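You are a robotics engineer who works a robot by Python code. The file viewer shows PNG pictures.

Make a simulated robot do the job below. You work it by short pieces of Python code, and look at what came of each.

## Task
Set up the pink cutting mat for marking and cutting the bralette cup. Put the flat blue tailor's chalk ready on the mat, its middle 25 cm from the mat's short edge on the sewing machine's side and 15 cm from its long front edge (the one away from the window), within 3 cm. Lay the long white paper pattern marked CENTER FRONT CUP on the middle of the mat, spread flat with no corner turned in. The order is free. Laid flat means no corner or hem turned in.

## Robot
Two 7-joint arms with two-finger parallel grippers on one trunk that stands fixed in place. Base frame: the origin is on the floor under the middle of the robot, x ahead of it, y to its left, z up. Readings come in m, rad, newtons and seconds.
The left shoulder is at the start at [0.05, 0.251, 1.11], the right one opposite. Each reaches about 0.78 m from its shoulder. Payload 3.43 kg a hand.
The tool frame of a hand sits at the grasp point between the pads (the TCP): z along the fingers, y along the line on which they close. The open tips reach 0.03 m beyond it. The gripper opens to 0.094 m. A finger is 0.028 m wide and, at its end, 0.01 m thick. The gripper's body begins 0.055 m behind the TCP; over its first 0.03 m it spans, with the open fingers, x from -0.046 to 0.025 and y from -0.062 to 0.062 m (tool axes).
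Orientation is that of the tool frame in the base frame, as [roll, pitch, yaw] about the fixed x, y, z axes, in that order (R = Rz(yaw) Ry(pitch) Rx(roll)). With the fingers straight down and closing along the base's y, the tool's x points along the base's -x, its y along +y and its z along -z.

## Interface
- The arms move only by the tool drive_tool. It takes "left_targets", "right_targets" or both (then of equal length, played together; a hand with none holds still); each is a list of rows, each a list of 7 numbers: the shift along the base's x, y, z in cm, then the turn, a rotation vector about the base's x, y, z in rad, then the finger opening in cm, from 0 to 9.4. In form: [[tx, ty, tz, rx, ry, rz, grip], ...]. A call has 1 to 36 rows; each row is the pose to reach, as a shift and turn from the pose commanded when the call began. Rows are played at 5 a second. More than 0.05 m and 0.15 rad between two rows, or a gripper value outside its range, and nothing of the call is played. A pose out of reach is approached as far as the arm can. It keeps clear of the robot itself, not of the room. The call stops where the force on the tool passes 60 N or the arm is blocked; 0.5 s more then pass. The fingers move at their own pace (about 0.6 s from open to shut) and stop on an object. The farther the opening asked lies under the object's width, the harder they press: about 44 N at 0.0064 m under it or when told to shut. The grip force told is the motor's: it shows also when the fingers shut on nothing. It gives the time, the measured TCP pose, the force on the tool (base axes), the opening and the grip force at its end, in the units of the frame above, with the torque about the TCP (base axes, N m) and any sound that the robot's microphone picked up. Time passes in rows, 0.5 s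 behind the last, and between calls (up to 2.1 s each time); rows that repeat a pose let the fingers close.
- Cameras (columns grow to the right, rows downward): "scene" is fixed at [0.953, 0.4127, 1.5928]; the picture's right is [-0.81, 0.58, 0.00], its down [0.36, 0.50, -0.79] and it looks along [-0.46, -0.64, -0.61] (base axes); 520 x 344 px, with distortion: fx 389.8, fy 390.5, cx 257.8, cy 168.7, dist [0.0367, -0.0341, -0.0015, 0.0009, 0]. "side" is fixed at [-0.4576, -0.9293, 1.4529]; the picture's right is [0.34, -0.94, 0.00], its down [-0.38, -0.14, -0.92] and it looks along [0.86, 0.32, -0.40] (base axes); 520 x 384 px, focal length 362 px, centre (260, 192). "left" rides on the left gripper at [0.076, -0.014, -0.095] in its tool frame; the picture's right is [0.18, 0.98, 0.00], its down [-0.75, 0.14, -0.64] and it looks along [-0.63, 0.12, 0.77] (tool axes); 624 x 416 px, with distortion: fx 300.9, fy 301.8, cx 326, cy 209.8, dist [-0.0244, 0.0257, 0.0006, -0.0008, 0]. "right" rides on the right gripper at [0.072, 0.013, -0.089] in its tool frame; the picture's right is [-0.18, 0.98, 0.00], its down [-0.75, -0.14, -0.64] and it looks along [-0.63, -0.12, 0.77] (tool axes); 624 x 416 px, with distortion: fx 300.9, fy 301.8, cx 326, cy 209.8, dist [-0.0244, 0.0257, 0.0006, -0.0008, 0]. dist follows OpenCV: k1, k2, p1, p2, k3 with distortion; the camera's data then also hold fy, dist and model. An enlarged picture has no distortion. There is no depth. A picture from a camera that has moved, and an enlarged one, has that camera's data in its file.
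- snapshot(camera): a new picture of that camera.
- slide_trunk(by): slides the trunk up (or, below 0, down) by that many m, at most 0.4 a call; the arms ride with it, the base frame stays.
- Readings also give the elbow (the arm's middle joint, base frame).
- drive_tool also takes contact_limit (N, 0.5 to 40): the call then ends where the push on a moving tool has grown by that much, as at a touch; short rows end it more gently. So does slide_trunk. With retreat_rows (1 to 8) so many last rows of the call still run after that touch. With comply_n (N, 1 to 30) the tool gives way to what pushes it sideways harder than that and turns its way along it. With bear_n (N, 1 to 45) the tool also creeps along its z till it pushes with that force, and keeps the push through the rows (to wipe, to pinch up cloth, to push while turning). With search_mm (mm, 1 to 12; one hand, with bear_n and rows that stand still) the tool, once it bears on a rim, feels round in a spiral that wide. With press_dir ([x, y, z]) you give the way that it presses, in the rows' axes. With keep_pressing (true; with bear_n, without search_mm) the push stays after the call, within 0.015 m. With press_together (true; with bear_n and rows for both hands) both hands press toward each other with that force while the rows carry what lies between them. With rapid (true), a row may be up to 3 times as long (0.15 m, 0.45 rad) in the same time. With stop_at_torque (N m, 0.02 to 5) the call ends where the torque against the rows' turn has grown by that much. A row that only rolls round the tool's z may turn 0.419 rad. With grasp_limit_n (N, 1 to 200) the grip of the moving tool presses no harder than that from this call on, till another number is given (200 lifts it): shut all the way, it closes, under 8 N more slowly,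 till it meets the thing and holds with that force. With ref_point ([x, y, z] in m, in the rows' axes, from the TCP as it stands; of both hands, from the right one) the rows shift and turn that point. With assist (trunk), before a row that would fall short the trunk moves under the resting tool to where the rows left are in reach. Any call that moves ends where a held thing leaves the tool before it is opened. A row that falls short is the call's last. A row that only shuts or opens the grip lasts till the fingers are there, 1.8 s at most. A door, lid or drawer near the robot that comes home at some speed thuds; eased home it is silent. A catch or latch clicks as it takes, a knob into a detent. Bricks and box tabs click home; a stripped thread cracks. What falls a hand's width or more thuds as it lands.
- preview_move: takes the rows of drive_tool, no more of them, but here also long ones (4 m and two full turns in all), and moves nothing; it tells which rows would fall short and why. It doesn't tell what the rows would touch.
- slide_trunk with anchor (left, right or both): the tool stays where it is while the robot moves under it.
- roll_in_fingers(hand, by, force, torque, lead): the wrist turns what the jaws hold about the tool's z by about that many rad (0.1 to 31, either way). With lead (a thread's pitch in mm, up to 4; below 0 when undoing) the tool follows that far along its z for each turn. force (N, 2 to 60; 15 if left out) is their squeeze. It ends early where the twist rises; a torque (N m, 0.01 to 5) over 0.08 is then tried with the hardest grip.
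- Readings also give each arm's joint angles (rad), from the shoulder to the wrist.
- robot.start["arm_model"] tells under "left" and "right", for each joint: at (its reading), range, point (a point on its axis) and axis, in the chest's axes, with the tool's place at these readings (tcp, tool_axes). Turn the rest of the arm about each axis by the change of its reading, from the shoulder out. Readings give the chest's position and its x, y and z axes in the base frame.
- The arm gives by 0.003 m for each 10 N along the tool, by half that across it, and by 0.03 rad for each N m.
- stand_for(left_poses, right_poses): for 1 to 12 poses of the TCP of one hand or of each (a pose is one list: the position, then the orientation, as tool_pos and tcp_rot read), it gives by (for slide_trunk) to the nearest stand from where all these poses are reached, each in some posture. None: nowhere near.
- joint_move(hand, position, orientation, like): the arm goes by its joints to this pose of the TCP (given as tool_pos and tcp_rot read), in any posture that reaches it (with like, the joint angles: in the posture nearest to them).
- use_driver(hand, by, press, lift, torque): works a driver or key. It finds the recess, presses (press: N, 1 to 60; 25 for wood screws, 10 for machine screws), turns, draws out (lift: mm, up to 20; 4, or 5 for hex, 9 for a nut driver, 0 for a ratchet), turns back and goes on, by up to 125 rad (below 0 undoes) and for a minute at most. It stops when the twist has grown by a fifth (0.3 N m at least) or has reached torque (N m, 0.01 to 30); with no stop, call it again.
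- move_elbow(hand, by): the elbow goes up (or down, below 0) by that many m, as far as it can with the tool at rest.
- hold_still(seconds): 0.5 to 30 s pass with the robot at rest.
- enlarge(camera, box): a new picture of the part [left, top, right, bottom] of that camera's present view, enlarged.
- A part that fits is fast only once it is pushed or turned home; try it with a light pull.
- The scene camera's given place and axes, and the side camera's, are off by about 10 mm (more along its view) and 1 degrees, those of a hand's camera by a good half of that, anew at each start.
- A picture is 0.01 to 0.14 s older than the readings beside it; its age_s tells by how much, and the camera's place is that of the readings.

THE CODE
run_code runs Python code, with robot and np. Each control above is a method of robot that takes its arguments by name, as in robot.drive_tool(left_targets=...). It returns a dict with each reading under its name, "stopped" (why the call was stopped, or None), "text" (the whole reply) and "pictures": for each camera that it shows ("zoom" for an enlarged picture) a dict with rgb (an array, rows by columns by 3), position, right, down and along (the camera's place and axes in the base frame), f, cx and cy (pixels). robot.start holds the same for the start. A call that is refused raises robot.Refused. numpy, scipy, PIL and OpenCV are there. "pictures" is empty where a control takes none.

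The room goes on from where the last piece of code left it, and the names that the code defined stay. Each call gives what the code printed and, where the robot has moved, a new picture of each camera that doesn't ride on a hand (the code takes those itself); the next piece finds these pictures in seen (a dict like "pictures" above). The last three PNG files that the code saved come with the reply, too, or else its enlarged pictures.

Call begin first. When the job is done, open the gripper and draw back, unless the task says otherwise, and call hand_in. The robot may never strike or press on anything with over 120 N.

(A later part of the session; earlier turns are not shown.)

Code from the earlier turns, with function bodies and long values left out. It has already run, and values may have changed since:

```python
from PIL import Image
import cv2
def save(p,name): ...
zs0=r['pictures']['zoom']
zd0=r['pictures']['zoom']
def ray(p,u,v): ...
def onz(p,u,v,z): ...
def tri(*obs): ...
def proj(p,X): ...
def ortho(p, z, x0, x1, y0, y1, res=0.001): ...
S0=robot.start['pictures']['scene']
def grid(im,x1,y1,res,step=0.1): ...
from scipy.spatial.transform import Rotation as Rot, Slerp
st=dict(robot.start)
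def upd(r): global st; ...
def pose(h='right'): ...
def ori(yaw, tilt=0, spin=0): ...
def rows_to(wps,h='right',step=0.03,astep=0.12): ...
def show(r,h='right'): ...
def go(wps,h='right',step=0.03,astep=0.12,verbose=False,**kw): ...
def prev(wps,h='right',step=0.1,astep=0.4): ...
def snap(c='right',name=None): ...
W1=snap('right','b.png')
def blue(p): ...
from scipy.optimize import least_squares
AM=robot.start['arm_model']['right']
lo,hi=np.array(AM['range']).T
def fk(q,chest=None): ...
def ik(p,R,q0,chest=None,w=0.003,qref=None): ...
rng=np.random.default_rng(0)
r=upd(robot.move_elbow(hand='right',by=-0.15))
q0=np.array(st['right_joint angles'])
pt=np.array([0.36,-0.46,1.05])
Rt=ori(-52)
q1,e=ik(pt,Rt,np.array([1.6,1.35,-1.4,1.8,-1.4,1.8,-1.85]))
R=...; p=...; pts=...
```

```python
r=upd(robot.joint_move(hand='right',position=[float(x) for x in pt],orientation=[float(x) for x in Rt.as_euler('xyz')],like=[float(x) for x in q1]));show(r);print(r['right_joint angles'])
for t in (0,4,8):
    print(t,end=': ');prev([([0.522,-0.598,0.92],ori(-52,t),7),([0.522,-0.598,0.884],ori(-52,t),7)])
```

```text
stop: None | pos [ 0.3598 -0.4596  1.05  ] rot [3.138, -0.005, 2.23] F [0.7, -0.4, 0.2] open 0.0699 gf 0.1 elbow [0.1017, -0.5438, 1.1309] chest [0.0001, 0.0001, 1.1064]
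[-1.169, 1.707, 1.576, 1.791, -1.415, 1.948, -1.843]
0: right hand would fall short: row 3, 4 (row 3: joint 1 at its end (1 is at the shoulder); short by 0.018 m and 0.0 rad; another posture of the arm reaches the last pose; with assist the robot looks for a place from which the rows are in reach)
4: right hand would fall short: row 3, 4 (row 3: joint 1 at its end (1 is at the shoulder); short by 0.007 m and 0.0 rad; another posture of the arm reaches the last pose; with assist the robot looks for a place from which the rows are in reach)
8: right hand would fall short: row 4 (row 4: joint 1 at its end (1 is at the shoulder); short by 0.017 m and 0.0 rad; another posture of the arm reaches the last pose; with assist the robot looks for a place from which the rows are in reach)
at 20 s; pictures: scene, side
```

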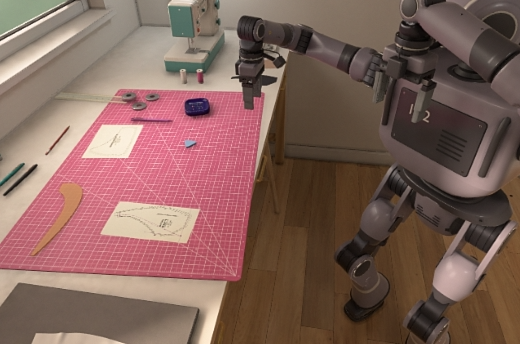

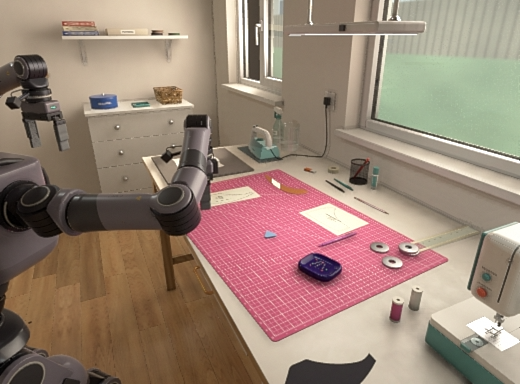

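```python
print(r['text'])
q0=np.array(st['right_joint angles'])
for pt in ([0.44,-0.48,1.04],[0.48,-0.52,1.02]):
  pt=np.array(pt);Rt=ori(-52,8)
  q1,e=ik(pt,Rt,np.array([1.8,1.0,-1.7,1.3,-1.4,1.7,-1.9]));print(q1,e,fk(q1)[2][3])
  for t in np.linspace(0,1,7):
    p,R,pts=fk(q0+(q1-q0)*t);print(round(t,2),p,R.as_matrix()[:,2],pts[3])
```

```text
clock: 20.0
left_tool_pos: [0.2787, -0.0235, 1.1924]
left_tcp_rot: [-3.141, 0.001, 3.141]
left_ft_force: [-0.9, -0.5, -0.2]
left_wrist_torque: [-0.01, -0.06, -0.02]
left_opening: 0.094
left_gripper_force: 0.1
left_joint angles: [2.215, 0.059, -1.297, 1.525, -0.913, 1.852, -1.487]
left_elbow: [0.2853, 0.2461, 1.2904]
right_tool_pos: [0.3598, -0.4596, 1.05]
right_tcp_rot: [3.138, -0.005, 2.23]
right_ft_force: [0.7, -0.4, 0.2]
right_wrist_torque: [0.0, 0.01, 0.0]
right_opening: 0.0699
right_gripper_force: 0.1
right_joint angles: [-1.169, 1.707, 1.576, 1.791, -1.415, 1.948, -1.843]
right_elbow: [0.1017, -0.5438, 1.1309]
trunk travel left (down, up): [-0.322, 0.109]
chest position: [0.0001, 0.0001, 1.1064]
chest axes: [[1.0, 0.0, 0.0], [0.0, 1.0, 0.0], [0.0, 0.0, 1.0]]
[ 1.9537  1.2507 -1.6574  1.5595 -1.5862  1.7995 -1.9477] 2.691262364301058e-05 [ 0.1552 -0.5272  1.1469]
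0.0 [ 0.3598 -0.4601  1.0497] [ 0.0003  0.0072 -1.    ] [ 0.1055 -0.5432  1.1301]
0.17 [ 0.3467 -0.4986  1.045 ] [ 0.0174  0.0074 -0.9998] [ 0.0794 -0.5471  1.1283]
0.33 [ 0.3426 -0.518   1.0238] [ 0.0314  0.062  -0.9976] [ 0.0681 -0.5487  1.109 ]
0.5 [ 0.3574 -0.5131  0.9998] [ 0.04    0.1214 -0.9918] [ 0.0793 -0.5473  1.0881]
0.67 [ 0.3876 -0.4924  0.99  ] [ 0.0426  0.1305 -0.9905] [ 0.1083 -0.5426  1.0826]
0.83 [ 0.4197 -0.4745  1.0032] [ 0.0538  0.0532 -0.9971] [ 0.1399 -0.5355  1.1028]
1.0 [ 0.44 -0.48  1.04] [ 0.0856 -0.1096 -0.9903] [ 0.1552 -0.5272  1.1469]
[ 1.9085  1.1555 -1.7122  1.2849 -1.6088  1.6976 -2.1256] 1.4070567528471615e-05 [ 0.1815 -0.5153  1.1496]
0.0 [ 0.3598 -0.4601  1.0497] [ 0.0003  0.0072 -1.    ] [ 0.1055 -0.5432  1.1301]
0.17 [ 0.3483 -0.5107  1.038 ] [ 0.0204  0.0361 -0.9991] [ 0.0767 -0.5476  1.1242]
0.33 [ 0.3466 -0.5377  1.0054] [ 0.0384  0.1187 -0.9922] [ 0.0669 -0.5487  1.099 ]
0.5 [ 0.3682 -0.5348  0.9692] [ 0.0443  0.1962 -0.9796] [ 0.0842 -0.5456  1.0738]
0.67 [ 0.4088 -0.5137  0.9523] [ 0.0375  0.2047 -0.9781] [ 0.1219 -0.538   1.0685]
0.83 [ 0.4521 -0.5001  0.9676] [ 0.044   0.1021 -0.9938] [ 0.1618 -0.5274  1.0947]
1.0 [ 0.48 -0.52  1.02] [ 0.0857 -0.1097 -0.9903] [ 0.1815 -0.5153  1.1496]
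at 20 s; pictures: none, as the robot has not moved
```

```python
pt=np.array([0.48,-0.50,1.07]);Rt=ori(-52,25)
q1,e=ik(pt,Rt,np.array([1.9,1.2,-1.7,1.5,-1.6,1.6,-1.9]));print(q1,e,fk(q1)[2][3])
zs=[fk(q0+(q1-q0)*t)[0] for t in np.linspace(0,1,9)];print(np.array(zs))
try:
    r=upd(robot.joint_move(hand='right',position=[float(x) for x in pt],orientation=[float(x) for x in Rt.as_euler('xyz')],like=[float(x) for x in q1]));print(r['text'])
except robot.Refused as e: print('refused',e)
for t in (0,4,8):
    print(t,end=': ');prev([([0.522,-0.598,0.92],ori(-52,t),7),([0.522,-0.598,0.884],ori(-52,t),7)])
```

```text
[ 2.0197  1.193  -1.71    1.56   -1.8282  1.7074 -1.9441] 1.1672444721798324e-05 [ 0.1669 -0.5203  1.1596]
[[ 0.3598 -0.4601  1.0497]
 [ 0.3521 -0.4962  1.0475]
 [ 0.3477 -0.5218  1.0335]
 [ 0.354  -0.5319  1.0127]
 [ 0.3737 -0.5265  0.9944]
 [ 0.4036 -0.5108  0.9874]
 [ 0.4363 -0.4943  0.9971]
 [ 0.4643 -0.4876  1.0248]
 [ 0.48   -0.5     1.07  ]]
clock: 26.3
left_tool_pos: [0.2787, -0.0237, 1.1924]
left_tcp_rot: [-3.141, 0.001, 3.141]
left_ft_force: [0.6, -0.4, -0.3]
left_wrist_torque: [-0.01, 0.01, 0.05]
left_opening: 0.094
left_gripper_force: 0.0
left_joint angles: [2.222, 0.056, -1.292, 1.51, -0.908, 1.864, -1.492]
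left_elbow: [0.2857, 0.2504, 1.2886]
right_tool_pos: [0.48, -0.4993, 1.07]
right_tcp_rot: [3.137, 0.434, 2.229]
right_ft_force: [0.2, 0.4, 0.7]
right_wrist_torque: [-0.01, -0.03, 0.03]
right_opening: 0.0699
right_gripper_force: 0.2
right_joint angles: [-1.162, 1.951, 1.499, 1.55, -1.843, 1.735, -1.953]
right_elbow: [0.1671, -0.52, 1.1522]
trunk travel left (down, up): [-0.322, 0.109]
chest position: [-0.0001, 0.0008, 1.1012]
chest axes: [[1.0, 0.0, 0.0], [0.0, 1.0, 0.0001], [0.0, -0.0001, 1.0]]
0: right hand would fall short: row 2, 3 (row 2: joint 1 at its end (1 is at the shoulder); short by 0.019 m and 0.052 rad; another posture of the arm reaches the last pose; with assist the robot looks for a place from which the rows are in reach)
4: right hand would fall short: row 2, 3 (row 2: joint 1 at its end (1 is at the shoulder); short by 0.007 m and 0.017 rad; another posture of the arm reaches the last pose; with assist the robot looks for a place from which the rows are in reach)
8: right hand would fall short: row 3 (row 3: joint 1 at its end (1 is at the shoulder); short by 0.01 m and 0.0 rad; another posture of the arm reaches the last pose; with assist the robot looks for a place from which the rows are in reach)
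at 26 s; pictures: scene, side
```

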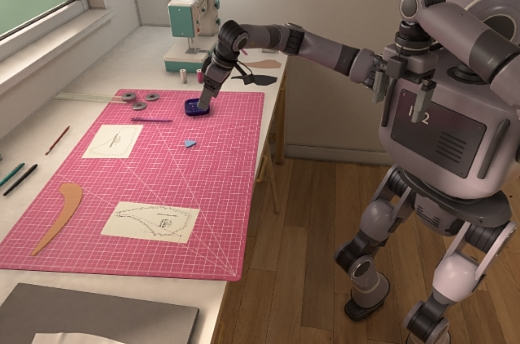

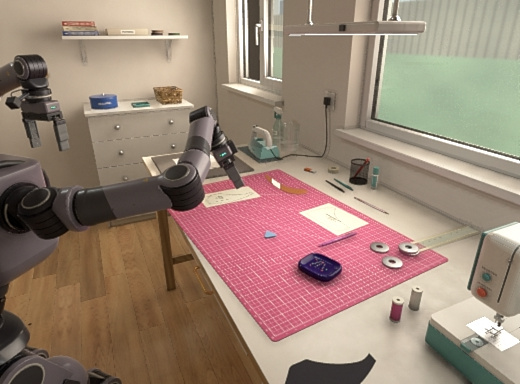

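```python
def solve_fixed(q1,q2,ztcp,yaw,tilt,q0):
    # j1, j2 given; rest free so that the tool has the given height and orientation
    def f(x):
        q=np.r_[q1,q2,x];p,R,_=fk(q)
        return np.r_[p[2]-ztcp,0.2*(R*ori(yaw,tilt).inv()).as_rotvec(),0.05*(x[1]-q0[3]),0.001*(x-q0[2:])]
    s=least_squares(f,q0[2:],bounds=(lo[2:]+0.1,hi[2:]-0.1));return np.r_[q1,q2,s.x],np.linalg.norm(s.fun[:4])
qg=np.array([0,1.9,0.4,1.8,-1.3,1.5,-2.0])
qA,e=solve_fixed(0.0,1.95,1.06,-45,35,qg);print(qA,e,fk(qA)[0],fk(qA)[2][3])
qB,e=solve_fixed(0.1,1.15,1.04,-45,45,qA);print(qB,e,fk(qB)[0],fk(qB)[2][3])
for t in np.linspace(0,1,7):
    p,R,pts=fk(qA+(qB-qA)*t);print(round(t,2),p,R.as_matrix()[:,2],pts[3])
q0=np.array(st['right_joint angles'])
for t in np.linspace(0,1,7):
    p,R,pts=fk(q0+(qA-q0)*t);print(round(t,2),p,R.as_matrix()[:,2],pts[3])
```

```text
[ 0.      1.95    0.0752  1.8001 -1.727   1.2551 -2.0229] 4.512272119590834e-06 [ 0.4311 -0.5527  1.06  ] [ 0.0698 -0.5262  1.2128]
[ 0.1     1.15    0.5714  1.8003 -2.4476  1.6496 -2.5805] 7.577532715008743e-06 [ 0.3954 -0.6424  1.04  ] [ 0.0777 -0.5264  0.9918]
0.0 [ 0.4311 -0.5527  1.06  ] [ 0.4056 -0.4056 -0.8192] [ 0.0698 -0.5262  1.2128]
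0.17 [ 0.4361 -0.5602  1.0638] [ 0.457  -0.4077 -0.7905] [ 0.0684 -0.5382  1.177 ]
0.33 [ 0.4374 -0.5716  1.0672] [ 0.4987 -0.4178 -0.7594] [ 0.068  -0.5455  1.14  ]
0.5 [ 0.4342 -0.5866  1.0684] [ 0.5263 -0.4351 -0.7305] [ 0.0688 -0.548   1.1023]
0.67 [ 0.4261 -0.6044  1.0654] [ 0.5367 -0.4575 -0.709 ] [ 0.0707 -0.5456  1.0646]
0.83 [ 0.4131 -0.6236  1.0564] [ 0.528  -0.481  -0.6999] [ 0.0737 -0.5384  1.0276]
1.0 [ 0.3954 -0.6424  1.04  ] [ 0.5    -0.5    -0.7071] [ 0.0777 -0.5264  0.9918]
0.0 [ 0.4795 -0.5     1.0696] [ 0.2594 -0.331  -0.9073] [ 0.1688 -0.5193  1.1512]
0.17 [ 0.4804 -0.5011  1.0771] [ 0.3018 -0.3699 -0.8787] [ 0.1589 -0.5196  1.1689]
0.33 [ 0.4772 -0.5066  1.0813] [ 0.3351 -0.399  -0.8535] [ 0.1456 -0.5204  1.1842]
0.5 [ 0.4703 -0.5159  1.082 ] [ 0.3601 -0.4179 -0.8341] [ 0.1294 -0.5215  1.1967]
0.67 [ 0.4599 -0.5276  1.0788] [ 0.3786 -0.426  -0.8217] [ 0.111  -0.5229  1.2059]
0.83 [ 0.4466 -0.5405  1.0716] [ 0.3929 -0.4222 -0.8169] [ 0.0909 -0.5245  1.2113]
1.0 [ 0.4311 -0.5527  1.06  ] [ 0.4056 -0.4056 -0.8192] [ 0.0698 -0.5262  1.2128]
at 26 s; pictures: none, as the robot has not moved
```

```python
def jgo(q):
    p,R,_=fk(q)
    r=upd(robot.joint_move(hand='right',position=[float(x) for x in p],orientation=[float(x) for x in R.as_euler('xyz')],like=[float(x) for x in q]));show(r);print(r['clock'],r['right_joint angles']);return r
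r=jgo(qA)
r=jgo(qB)
for t in (0,4,8):
    print(t,end=': ');prev([([0.522,-0.598,0.95],ori(-52,t),7),([0.522,-0.598,0.884],ori(-52,t),7)])
```

```text
stop: None | pos [ 0.4327 -0.5522  1.06  ] rot [-3.14, 0.611, 2.359] F [-0.3, 0.3, 0.0] open 0.0699 gf 0.1 elbow [0.0684, -0.5246, 1.2175] chest [0.0009, 0.0005, 1.1007]
29.3 [-0.003, 1.963, 0.068, 1.801, -1.719, 1.243, -2.019]
stop: None | pos [ 0.3969 -0.6432  1.0375] rot [3.139, 0.786, 2.351] F [0.6, -0.2, -0.7] open 0.0699 gf 0.0 elbow [0.0237, -0.5131, 1.2422] chest [0.0005, 0.0009, 1.1023]
30.9 [0.312, 2.1, -0.545, 1.801, -1.827, 0.798, -2.03]
0: every row is in reach
4: every row is in reach
8: every row is in reach
at 31 s; pictures: scene, side
```

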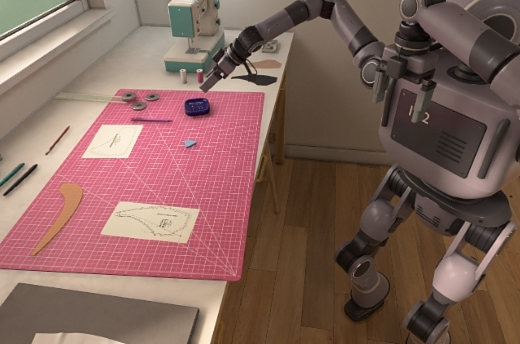

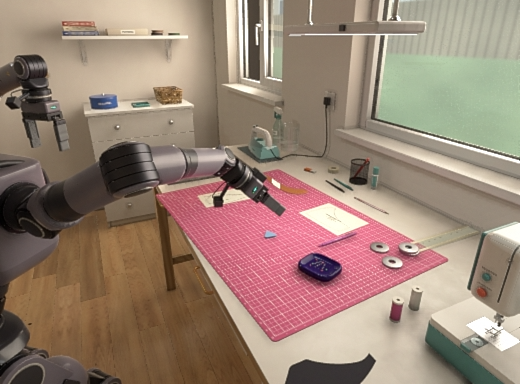

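```python
r=go([([0.522,-0.598,0.95],ori(-52,4),7),([0.522,-0.598,0.92],ori(-52,4),7),([0.522,-0.598,0.92],ori(-52,4),7)]);print(r['right_joint angles'])
W6=snap('right','a.png')
m6,c6,s6=blue(W6);print(c6,s6,onz(W6,*c6,0.86))
Image.fromarray(grid(ortho(W6,0.86,0.45,0.60,-0.67,-0.52,0.00025),0.60,-0.52,0.00025,0.02)).save('b.png')
```

```text
stop: None | pos [ 0.5212 -0.5976  0.9243] rot [3.138, 0.073, 2.24] F [-0.3, 0.0, -0.6] open 0.0699 gf 0.1 elbow [0.2501, -0.4697, 1.0783] chest [0.0009, -0.0002, 1.1062]
[1.393, 0.888, -1.007, 0.6, -2.025, 1.648, -2.595]
[327.4832 131.4809] [ 301  106   62   56 2169] [ 0.5244 -0.5978  0.86  ]
at 35 s; pictures: scene, side, a.png, b.png
```

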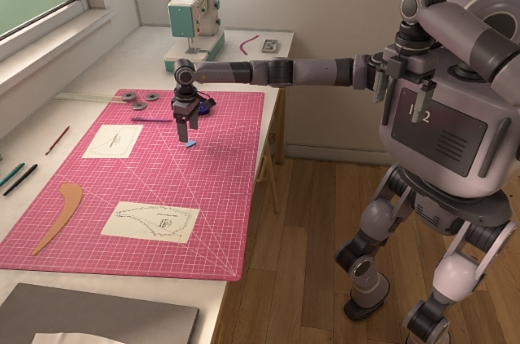

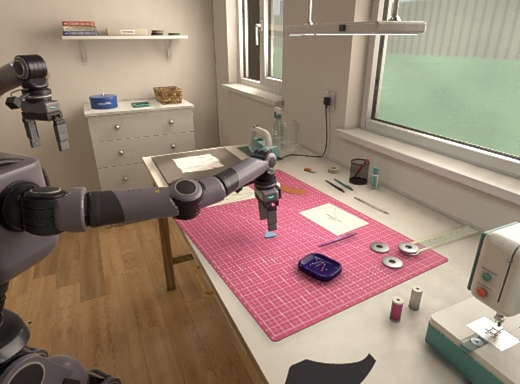

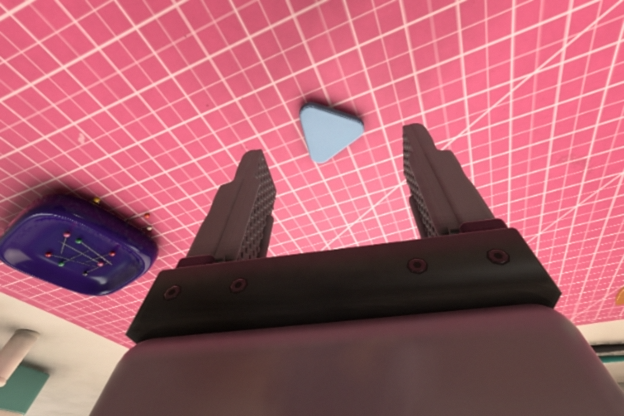

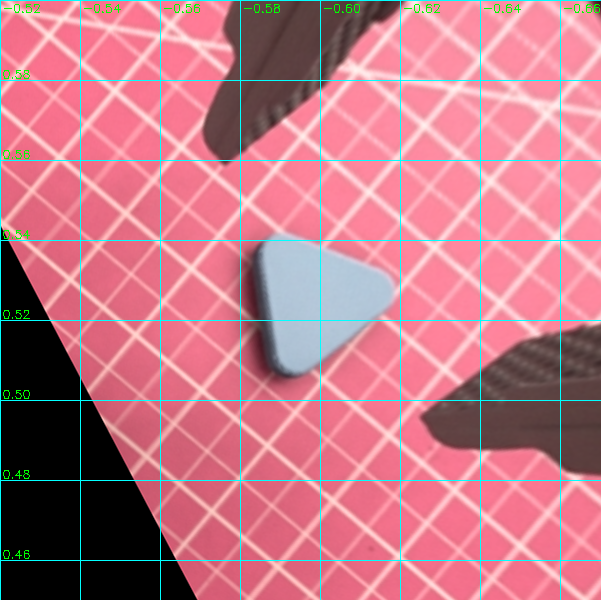

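```python
R=ori(-52,3)
r=go([([0.524,-0.595,0.90],R,7)]*2,step=0.01)
r=go([([0.524,-0.595,0.880],R,7)],step=0.002,contact_limit=3)
W7=snap('right','a.png')
p,Rr=pose()
print(proj(W7,[p+Rr.apply([0,y,0.03]) for y in(-0.035,0,0.035)]))
```

```text
stop: None | pos [ 0.523  -0.5937  0.8975] rot [-3.139, 0.05, 2.232] F [0.1, 0.8, -0.1] open 0.0699 gf 0.0 elbow [0.2575, -0.4625, 1.0769] chest [0.0008, -0.0001, 1.1062]
stop: stopped in row 9 (right hand): the force on the tool changed by as much as was asked; the commanded pose now lies on the row's line, as far along as the tool got | pos [ 0.5252 -0.5944  0.8835] rot [-3.139, 0.05, 2.232] F [-0.2, 0.0, -0.6] open 0.0699 gf 0.1 elbow [0.2615, -0.4574, 1.07] chest [0.0008, -0.0, 1.1062]
[[255.373  177.2105]
 [327.4814 165.5634]
 [403.8711 153.3657]]
at 38 s; pictures: scene, side, a.png
```

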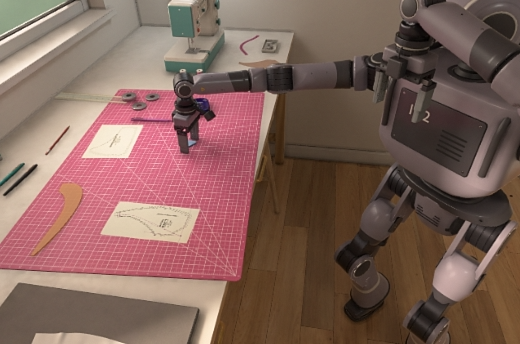

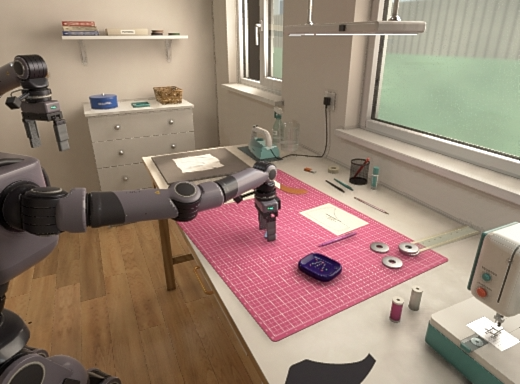

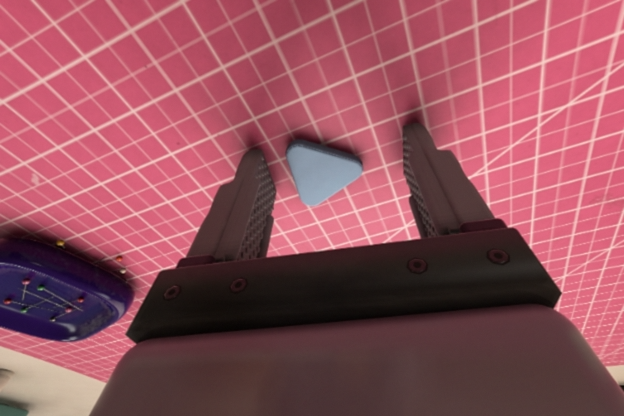

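```python
p,Rr=pose()
pg=p+np.array([0,0,0.0008])
r=go([(pg,Rr,5.0),(pg,Rr,5.0),(pg,Rr,5.0)])
p,Rr=pose()
r=go([(p,Rr,0.0)]*6,grasp_limit_n=10)
W8=snap('right','a.png')
p,Rr=pose();pgrasp=p.copy();print(pgrasp)
r=go([(p+[0,0,0.03],Rr,0.0)]*2,step=0.008)
W9=snap('right','b.png')
```

```text
stop: None | pos [ 0.5228 -0.595   0.8847] rot [-3.139, 0.05, 2.232] F [-0.7, -0.5, 0.6] open 0.0498 gf 0.1 elbow [0.2623, -0.4596, 1.069] chest [0.0008, -0.0001, 1.1062]
stop: None | pos [ 0.524  -0.5954  0.8823] rot [-3.139, 0.05, 2.232] F [0.3, 0.9, 0.1] open 0.0372 gf 10.3 elbow [0.2615, -0.4612, 1.0733] chest [0.0008, -0.0001, 1.1062]
[ 0.524  -0.5954  0.8823]
stop: None | pos [ 0.5229 -0.5952  0.915 ] rot [-3.138, 0.052, 2.231] F [0.6, 0.3, -0.1] open 0.0372 gf 10.2 elbow [0.2593, -0.4611, 1.0841] chest [0.0008, -0.0002, 1.1062]
at 43 s; pictures: scene, side, a.png, b.png
```

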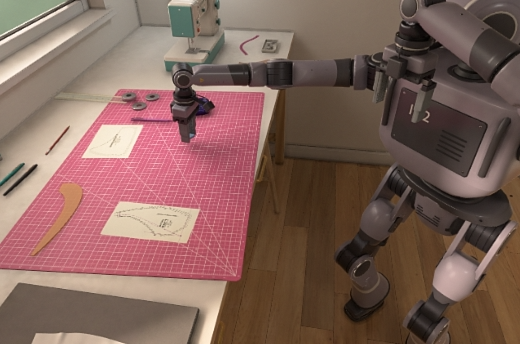

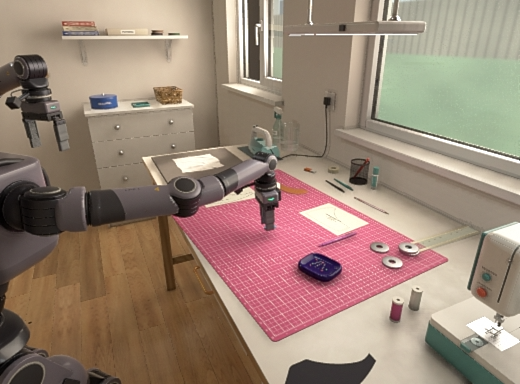

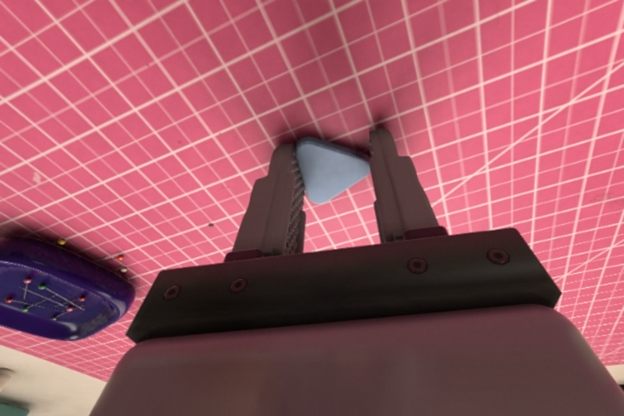

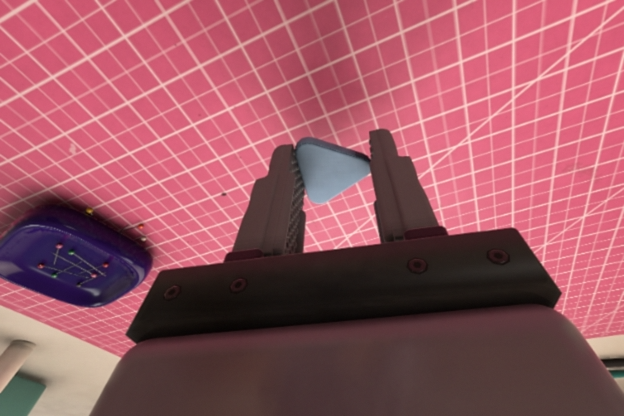

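```python
R=ori(-52,3)
r=go([([0.50,-0.60,0.96],R,0),([0.36,-0.64,1.02],R,0),([0.36,-0.64,1.02],R,0)],step=0.02);print(r['right_joint angles'])
W10=snap('right','a.png')
ZM=0.853
Image.fromarray(grid(ortho(W10,ZM,0.0,0.8,-1.1,-0.3,0.001),0.8,-0.3,0.001)).save('b.png')
```

```text
stop: None | pos [ 0.3618 -0.6388  1.0192] rot [3.137, 0.052, 2.242] F [-1.2, 0.2, -0.3] open 0.0372 gf 10.1 elbow [0.0994, -0.5464, 1.1036] chest [0.0007, -0.0001, 1.1062]
[1.328, 1.461, -0.92, 1.244, -1.765, 1.904, -2.506]
at 46 s; pictures: scene, side, a.png, b.png
```

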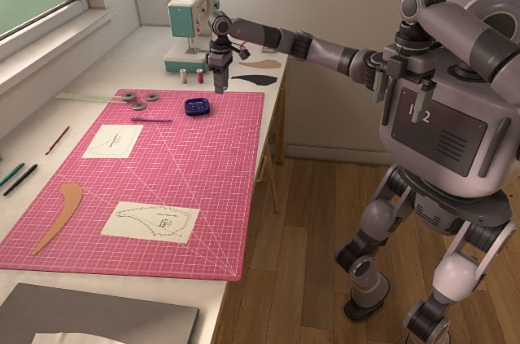

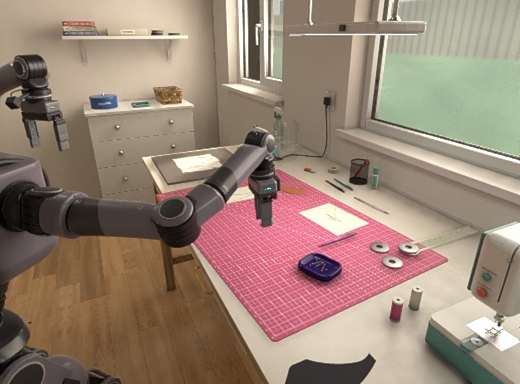

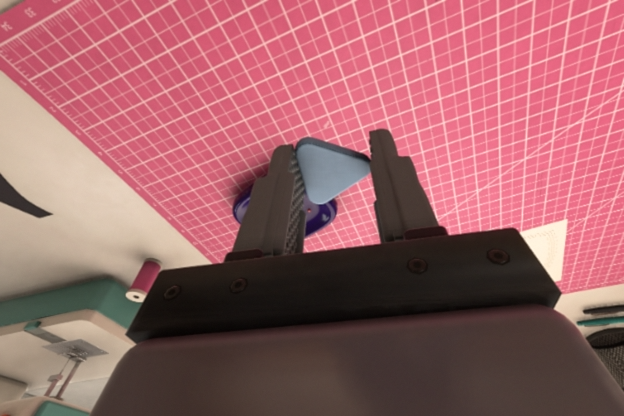

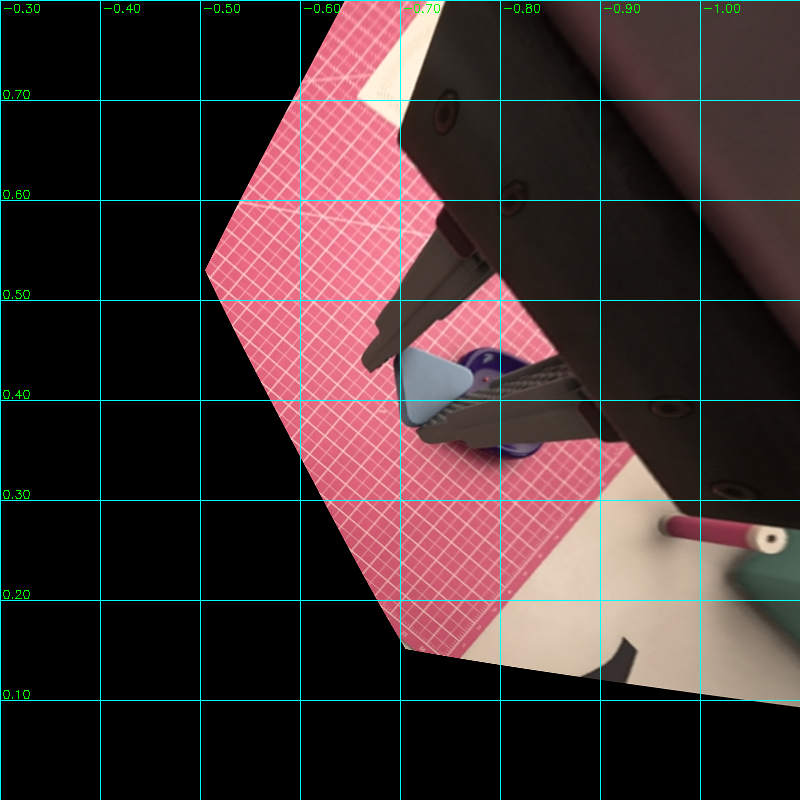

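```python
def pinkmask(im):
    im=im.astype(float);r,g,b=im[...,0],im[...,1],im[...,2]
    return ((r-g)/(r+1)>0.22)&((b-g)/(r+1)>0.0)
U0=np.array([0.635,0.773]);U0/=np.linalg.norm(U0);V0=np.array([U0[1],-U0[0]]);B0=np.array([0.085,-0.763])
def sample(p,XY,z=ZM):
    uv=proj(p,np.c_[XY,np.full(len(XY),z)]).astype(np.float32)
    return cv2.remap(np.asarray(p['rgb']),uv[:,0].reshape(1,-1),uv[:,1].reshape(1,-1),cv2.INTER_LINEAR)[0]
def matview(p,B=B0,U=U0,V=V0,u0=-0.05,u1=0.97,v0=-0.05,v1=0.66,res=0.001,z=ZM):
    us=np.arange(u1,u0,-res);vs=np.arange(v1,v0,-res);UU,VV=np.meshgrid(us,vs)
    XY=B+UU.ravel()[:,None]*U+VV.ravel()[:,None]*V
    X=np.c_[XY,np.full(len(XY),z)]
    uv=proj(p,X).astype(np.float32)
    a=(X-p['position'])@p['along'];uv[a<0.02]=-99
    im=cv2.remap(np.asarray(p['rgb']),uv[:,0].reshape(UU.shape),uv[:,1].reshape(UU.shape),cv2.INTER_CUBIC)
    return im
def mgrid(im,u1=0.97,v1=0.66,res=0.001,step=0.1):
    im=im.copy()
    for v in np.arange(0,v1,step):
        r=int(round((v1-v)/res));cv2.line(im,(0,r),(im.shape[1],r),(0,255,255),1);cv2.putText(im,'%.2f'%v,(2,r-2),0,0.4,(0,255,0),1)
    for u in np.arange(0,u1,step):
        c=int(round((u1-u)/res));cv2.line(im,(c,0),(c,im.shape[0]),(0,255,255),1);cv2.putText(im,'%.2f'%u,(c+2,12),0,0.4,(0,255,0),1)
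    return im
Image.fromarray(mgrid(matview(W1))).save('a.png');Image.fromarray(mgrid(matview(W10))).save('b.png');Image.fromarray(mgrid(matview(S0))).save('c.png')
print(onz(zs0,328,130,0.86),onz(zd0,176,162,0.86))
```

```text
[ 0.4949 -0.5335  0.86  ] [ 0.5014 -0.5364  0.86  ]
at 46 s; pictures: a.png, b.png, c.png
```

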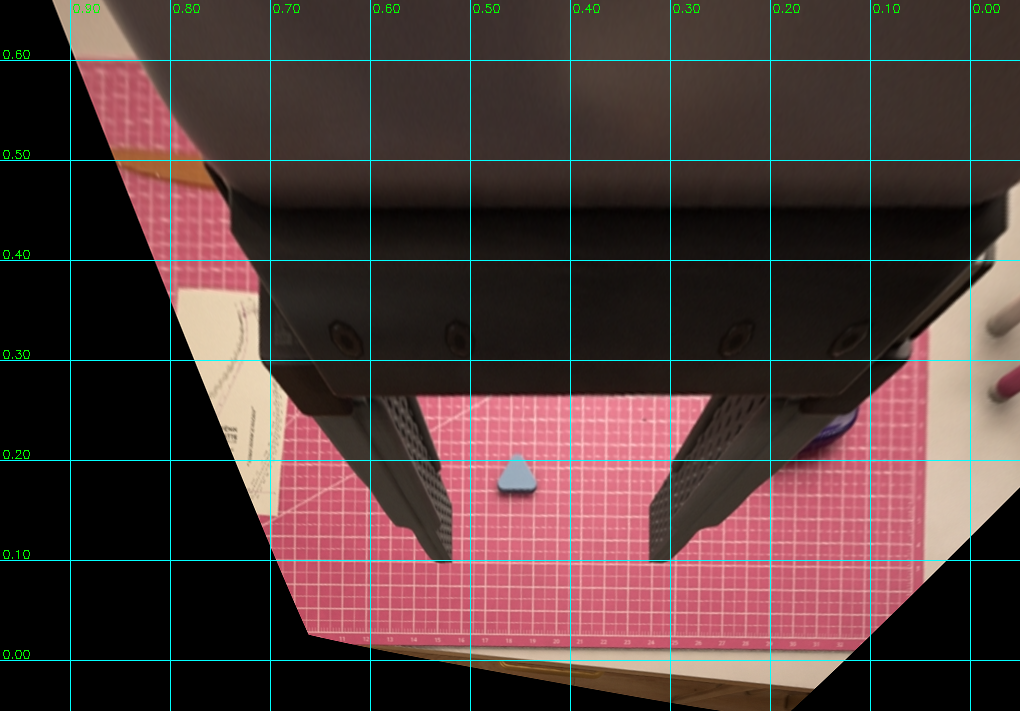

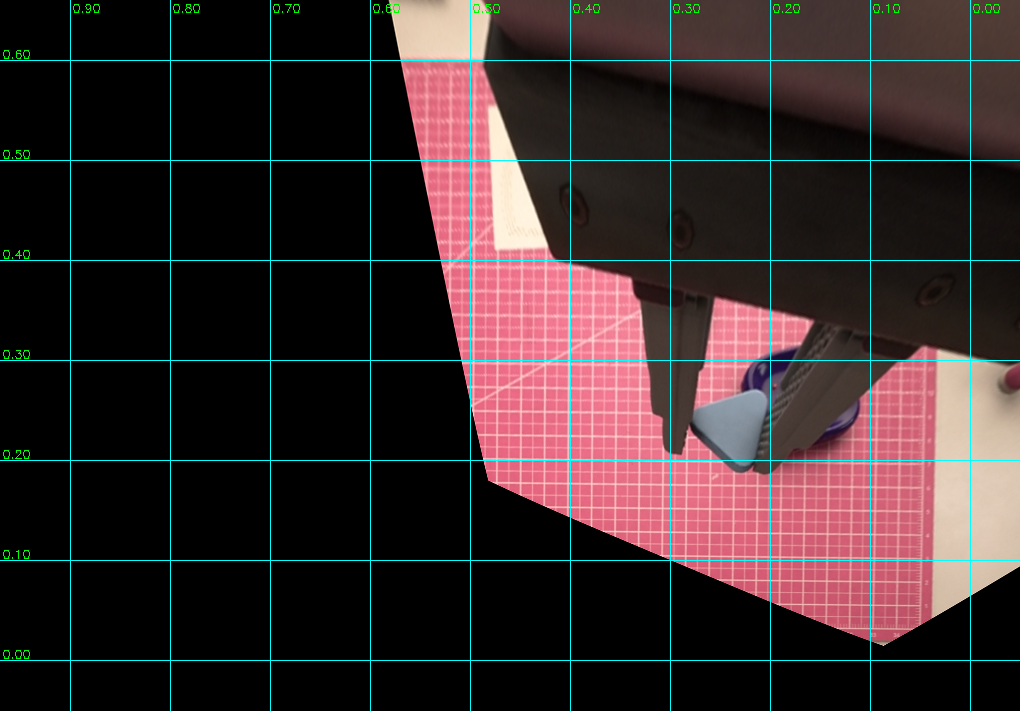

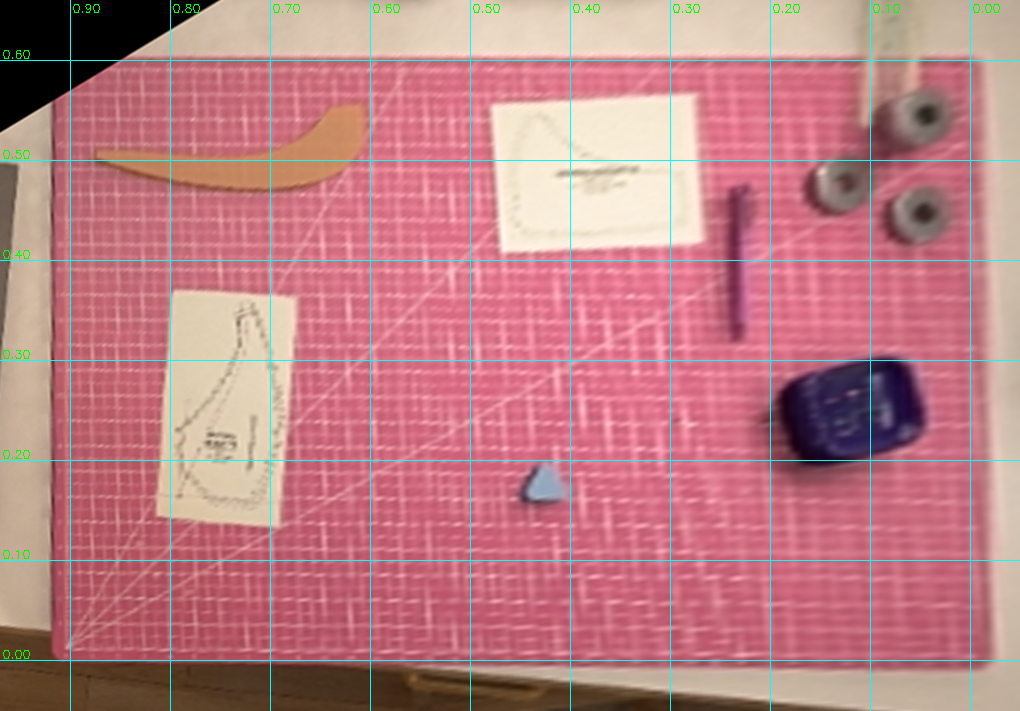

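```python
from scipy.optimize import minimize
from scipy import ndimage as ndi
def linepts(p,maxd=0.33):
    im=np.asarray(p['rgb']).astype(np.float32)
    g=cv2.GaussianBlur(im[...,1],(0,0),0.6)
    op=cv2.morphologyEx(g,cv2.MORPH_OPEN,np.ones((7,7),np.uint8))
    th=(g-op)/(op+20)
    med=cv2.medianBlur(np.asarray(p['rgb']).astype(np.uint8),9)
    m=pinkmask(med)&(med[...,0]>140)
    m=cv2.erode(m.astype(np.uint8),np.ones((9,9),np.uint8))>0
    vs,us=np.nonzero(m&(th>0.12));w=th[vs,us]
    K=np.array([[p['f'],0,p['cx']],[0,p.get('fy',p['f']),p['cy']],[0,0,1.]])
    xy=cv2.undistortPoints(np.c_[us,vs].astype(float).reshape(-1,1,2),K,np.array(p.get('dist',np.zeros(5)),float))[:,0]
    d=np.c_[xy,np.ones(len(xy))]
    Rc=np.array([p['right'],p['down'],p['along']]).T
    D=d@Rc.T;t=(ZM-p['position'][2])/D[:,2]
    k=(t>0)&(np.linalg.norm(D*t[:,None],axis=1)<2.0*(p['position'][2]-ZM))
    return d[k],w[k],Rc
def fitgrid(p):
    d,w,Rc=linepts(p);h0=p['position'][2]-ZM
    M=np.array([[U0[0],U0[1],0],[V0[0],V0[1],0],[0,0,1]])
    def uv(x):
        D=d@(M@Rot.from_rotvec(x[:3]).as_matrix()@Rc).T
        return D[:,:2]/-D[:,2:3]*h0/x[3]
    def sc(x,per=(1,0.5)):
        q=uv(x);return -sum(abs((w*np.exp(2j*np.pi*q[:,i]/P)).sum()) for i in(0,1) for P in per)/w.sum()
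    best=None
    for s in (0.0235,0.024,0.0245,0.025,0.0255):
      for k in range(3):
        x0=np.r_[rng.normal(0,0.008,3),s]
        o=minimize(lambda y:sc(y*[1,1,1,0.025]),x0/[1,1,1,0.025],method='Nelder-Mead',options=dict(initial_simplex=np.vstack([x0/[1,1,1,0.025]]+[x0/[1,1,1,0.025]+0.01*e for e in np.eye(4)]),xatol=1e-4,fatol=1e-4))
        if best is None or o.fun<best.fun: best=o
    x=best.x*[1,1,1,0.025]
    return x,best.fun,h0,h0/x[3]
FG={}
for n in ['W1','W10','W5','W2','W6','W3','W9','W4','W7']:
    FG[n]=fitgrid(globals()[n]);x,f,h0,hu=FG[n];print(n,np.degrees(x[:3]),'s',round(x[3],5),round(f,2),'h',round(h0,4),'h units',round(hu,3))
A=np.array([[v[3],1] for v in FG.values()]);print(np.linalg.lstsq(A,np.array([v[2] for v in FG.values()]),rcond=None)[0])
```

```text
W1 [0.07   0.462  0.6062] s 0.02371 -1.37 h 0.2851 h units 12.023
W10 [0.1428 0.4606 0.6037] s 0.02358 -1.32 h 0.2529 h units 10.723
W5 [0.2175 0.3807 0.6511] s 0.02309 -1.22 h 0.2059 h units 8.918
W2 [0.318  0.3361 0.676 ] s 0.02313 -1.22 h 0.1973 h units 8.528
W6 [0.0919 0.4488 0.6275] s 0.02249 -1.2 h 0.1544 h units 6.864
W3 [0.3351 0.3595 0.6706] s 0.02232 -1.13 h 0.1509 h units 6.76
W9 [0.2086 0.4617 0.6988] s 0.02224 -1.19 h 0.1466 h units 6.592
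W4 [0.2756 0.3775 0.6113] s 0.02181 -1.01 h 0.12 h units 5.502
W7 [0.1477 0.413  0.6622] s 0.02175 -1.11 h 0.1166 h units 5.361
[ 0.0254 -0.0202]
at 46 s; pictures: none, as the robot has not moved
```

```python
U=np.array([0.6436,0.7654]);V=np.array([U[1],-U[0]]);B=np.array([0.1012,-0.7484])
R=ori(-52,3)
r=go([([0.378,-0.651,0.95],R,0),([0.378,-0.651,0.897],R,0),([0.378,-0.651,0.897],R,0),([0.378,-0.651,0.897],R,0)],step=0.015)
r=go([([0.378,-0.651,0.880],R,0)],step=0.0015,contact_limit=2.5);print(r['right_joint angles'])
W11=snap('right','a.png')
z=robot.enlarge(camera='side',box=[220,215,320,290])['pictures']['zoom'];save(z,'b.png')
```

```text
stop: None | pos [ 0.3787 -0.6529  0.8963] rot [-3.135, 0.052, 2.233] F [0.5, 0.5, 0.4] open 0.0372 gf 10.0 elbow [0.1044, -0.5436, 1.0872] chest [0.0008, -0.0001, 1.1062]
stop: stopped in row 11 (right hand): the force on the tool changed by as much as was asked; the commanded pose now lies on the row's line, as far along as the tool got | pos [ 0.378  -0.6526  0.884 ] rot [3.139, 0.05, 2.232] F [-0.7, 0.2, 0.2] open 0.0372 gf 9.9 elbow [0.1005, -0.5477, 1.0877] chest [0.0008, -0.0, 1.1062]
[1.03, 1.45, -1.054, 1.182, -1.648, 1.485, -2.513]
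at 51 s; pictures: scene, side, a.png, b.png
```

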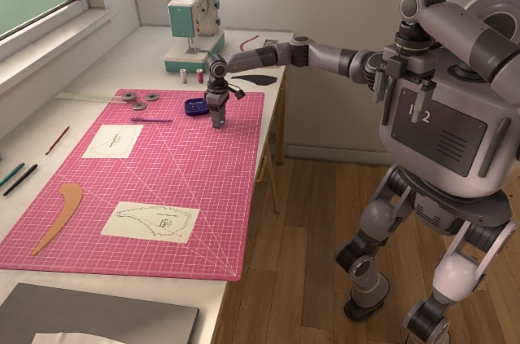

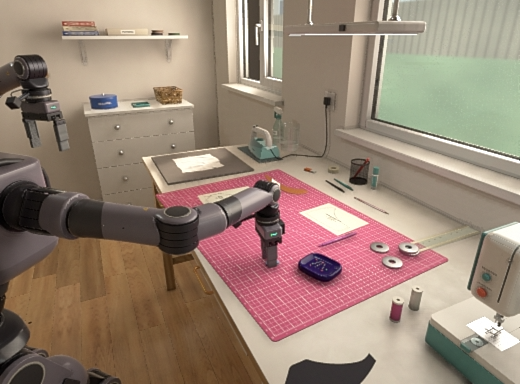

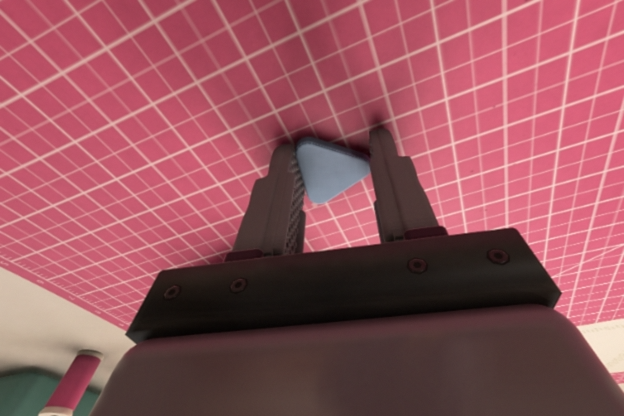

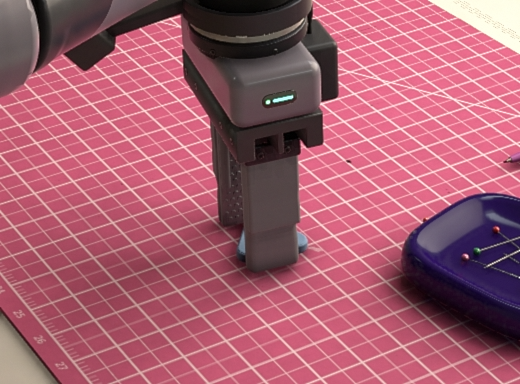

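```python
p,Rr=pose()
r=go([(p,Rr,5.5)]*4)
r=go([(p+[0,0,0.04],Rr,5.5),(p+[0,0,0.08],Rr,5.5),([0.29,-0.58,1.04],ori(-45,8),9.4),([0.29,-0.58,1.04],ori(-45,8),9.4)],step=0.02);print(r['right_joint angles'])
W12=snap('right','a.png')
def corr(p):
    # hand picture with the fitted camera correction (2 cm further up, small turn)
    q=dict(p);q['position']=np.array(p['position'])+np.array([0,0,0.0202]);return q
x,f,h0,hu=fitgrid(W12);print(np.degrees(x[:3]),x[3],f,h0,hu*0.0254)
def rectified(p,x,hu):
    q=dict(p);Rx=Rot.from_rotvec(x[:3])
    for k in('right','down','along'):q[k]=Rx.apply(p[k])
    q['position']=np.array([p['position'][0],p['position'][1],ZM+hu*0.0254]);return q
q12=rectified(W12,x,hu)
im=matview(q12,u0=-0.05,u1=0.45,v0=-0.05,v1=0.35,res=0.0005);Image.fromarray(im).save('b.png')
```

```text
stop: None | pos [ 0.3782 -0.6506  0.8858] rot [3.139, 0.05, 2.232] F [0.0, -0.2, -0.3] open 0.0552 gf 0.0 elbow [0.1038, -0.5439, 1.0848] chest [0.0008, -0.0001, 1.1062]
stop: None | pos [ 0.2891 -0.5817  1.0394] rot [-3.14, 0.141, 2.353] F [0.0, 0.7, 0.5] open 0.0941 gf 0.1 elbow [-0.0022, -0.5426, 1.1404] chest [0.0009, -0.0002, 1.1062]
[1.211, 1.831, -0.894, 1.775, -1.511, 1.772, -2.381]
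[-0.0032  0.4161  0.5735] 0.0237055430297191 -1.3687533474980107 0.2651000000000001 0.28404917750917225
at 55 s; pictures: scene, side, a.png, b.png
```

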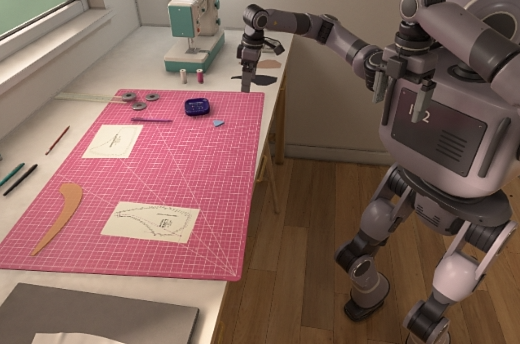

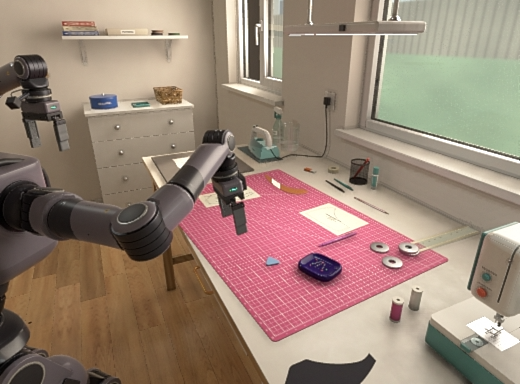

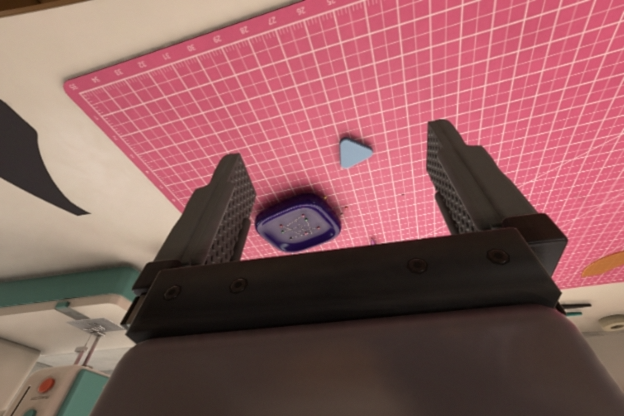

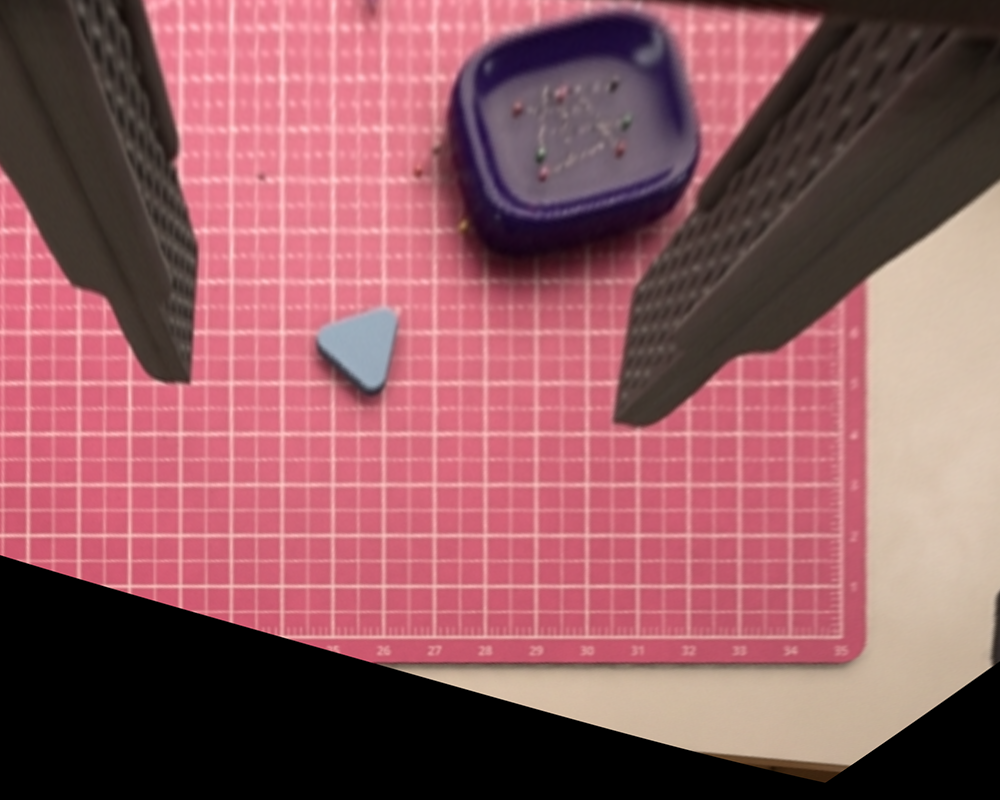

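```python
def M(u,v,z=ZM): return np.r_[B+u*U+v*V,z]
def tcp_for(tip,R): return np.array(tip)-R.apply([0,0,0.03])
r=go([([0.46,-0.50,1.05],ori(-35,20,0),7)],step=0.03)
r=go([([0.50,-0.47,1.05],ori(-30,25,90),7),([0.56,-0.43,1.03],ori(-15,32,180),7),([0.56,-0.43,1.03],ori(-15,32,180),7)],astep=0.13);print(r['right_joint angles'])
W13=snap('right','a.png')
Ra=ori(15,37,180);Rb=ori(-71,37,180);Rm=ori(-28,37,180)
prev([(tcp_for(M(0.71,0.22,0.90),Ra),Ra,7),(tcp_for(M(0.71,0.22),Ra),Ra,7),(tcp_for(M(0.6,0.245),Rm),Rm,7),(tcp_for(M(0.495,0.271),Rb),Rb,7)])
```

```text
stop: None | pos [ 0.461  -0.4989  1.0499] rot [3.137, 0.349, 2.528] F [-0.6, 0.5, 0.4] open 0.0704 gf 0.1 elbow [0.1615, -0.5284, 1.0918] chest [-0.0007, -0.0004, 1.11]
stop: None | pos [ 0.5599 -0.4296  1.0303] rot [3.14, -0.555, -0.258] F [-0.4, -0.1, -0.6] open 0.0704 gf 0.0 elbow [0.2286, -0.479, 1.0384] chest [-0.0002, 0.0001, 1.1055]
[1.126, 0.911, -0.593, 1.539, -2.243, 1.688, 0.532]
every row is in reach
at 62 s; pictures: scene, side, a.png
```

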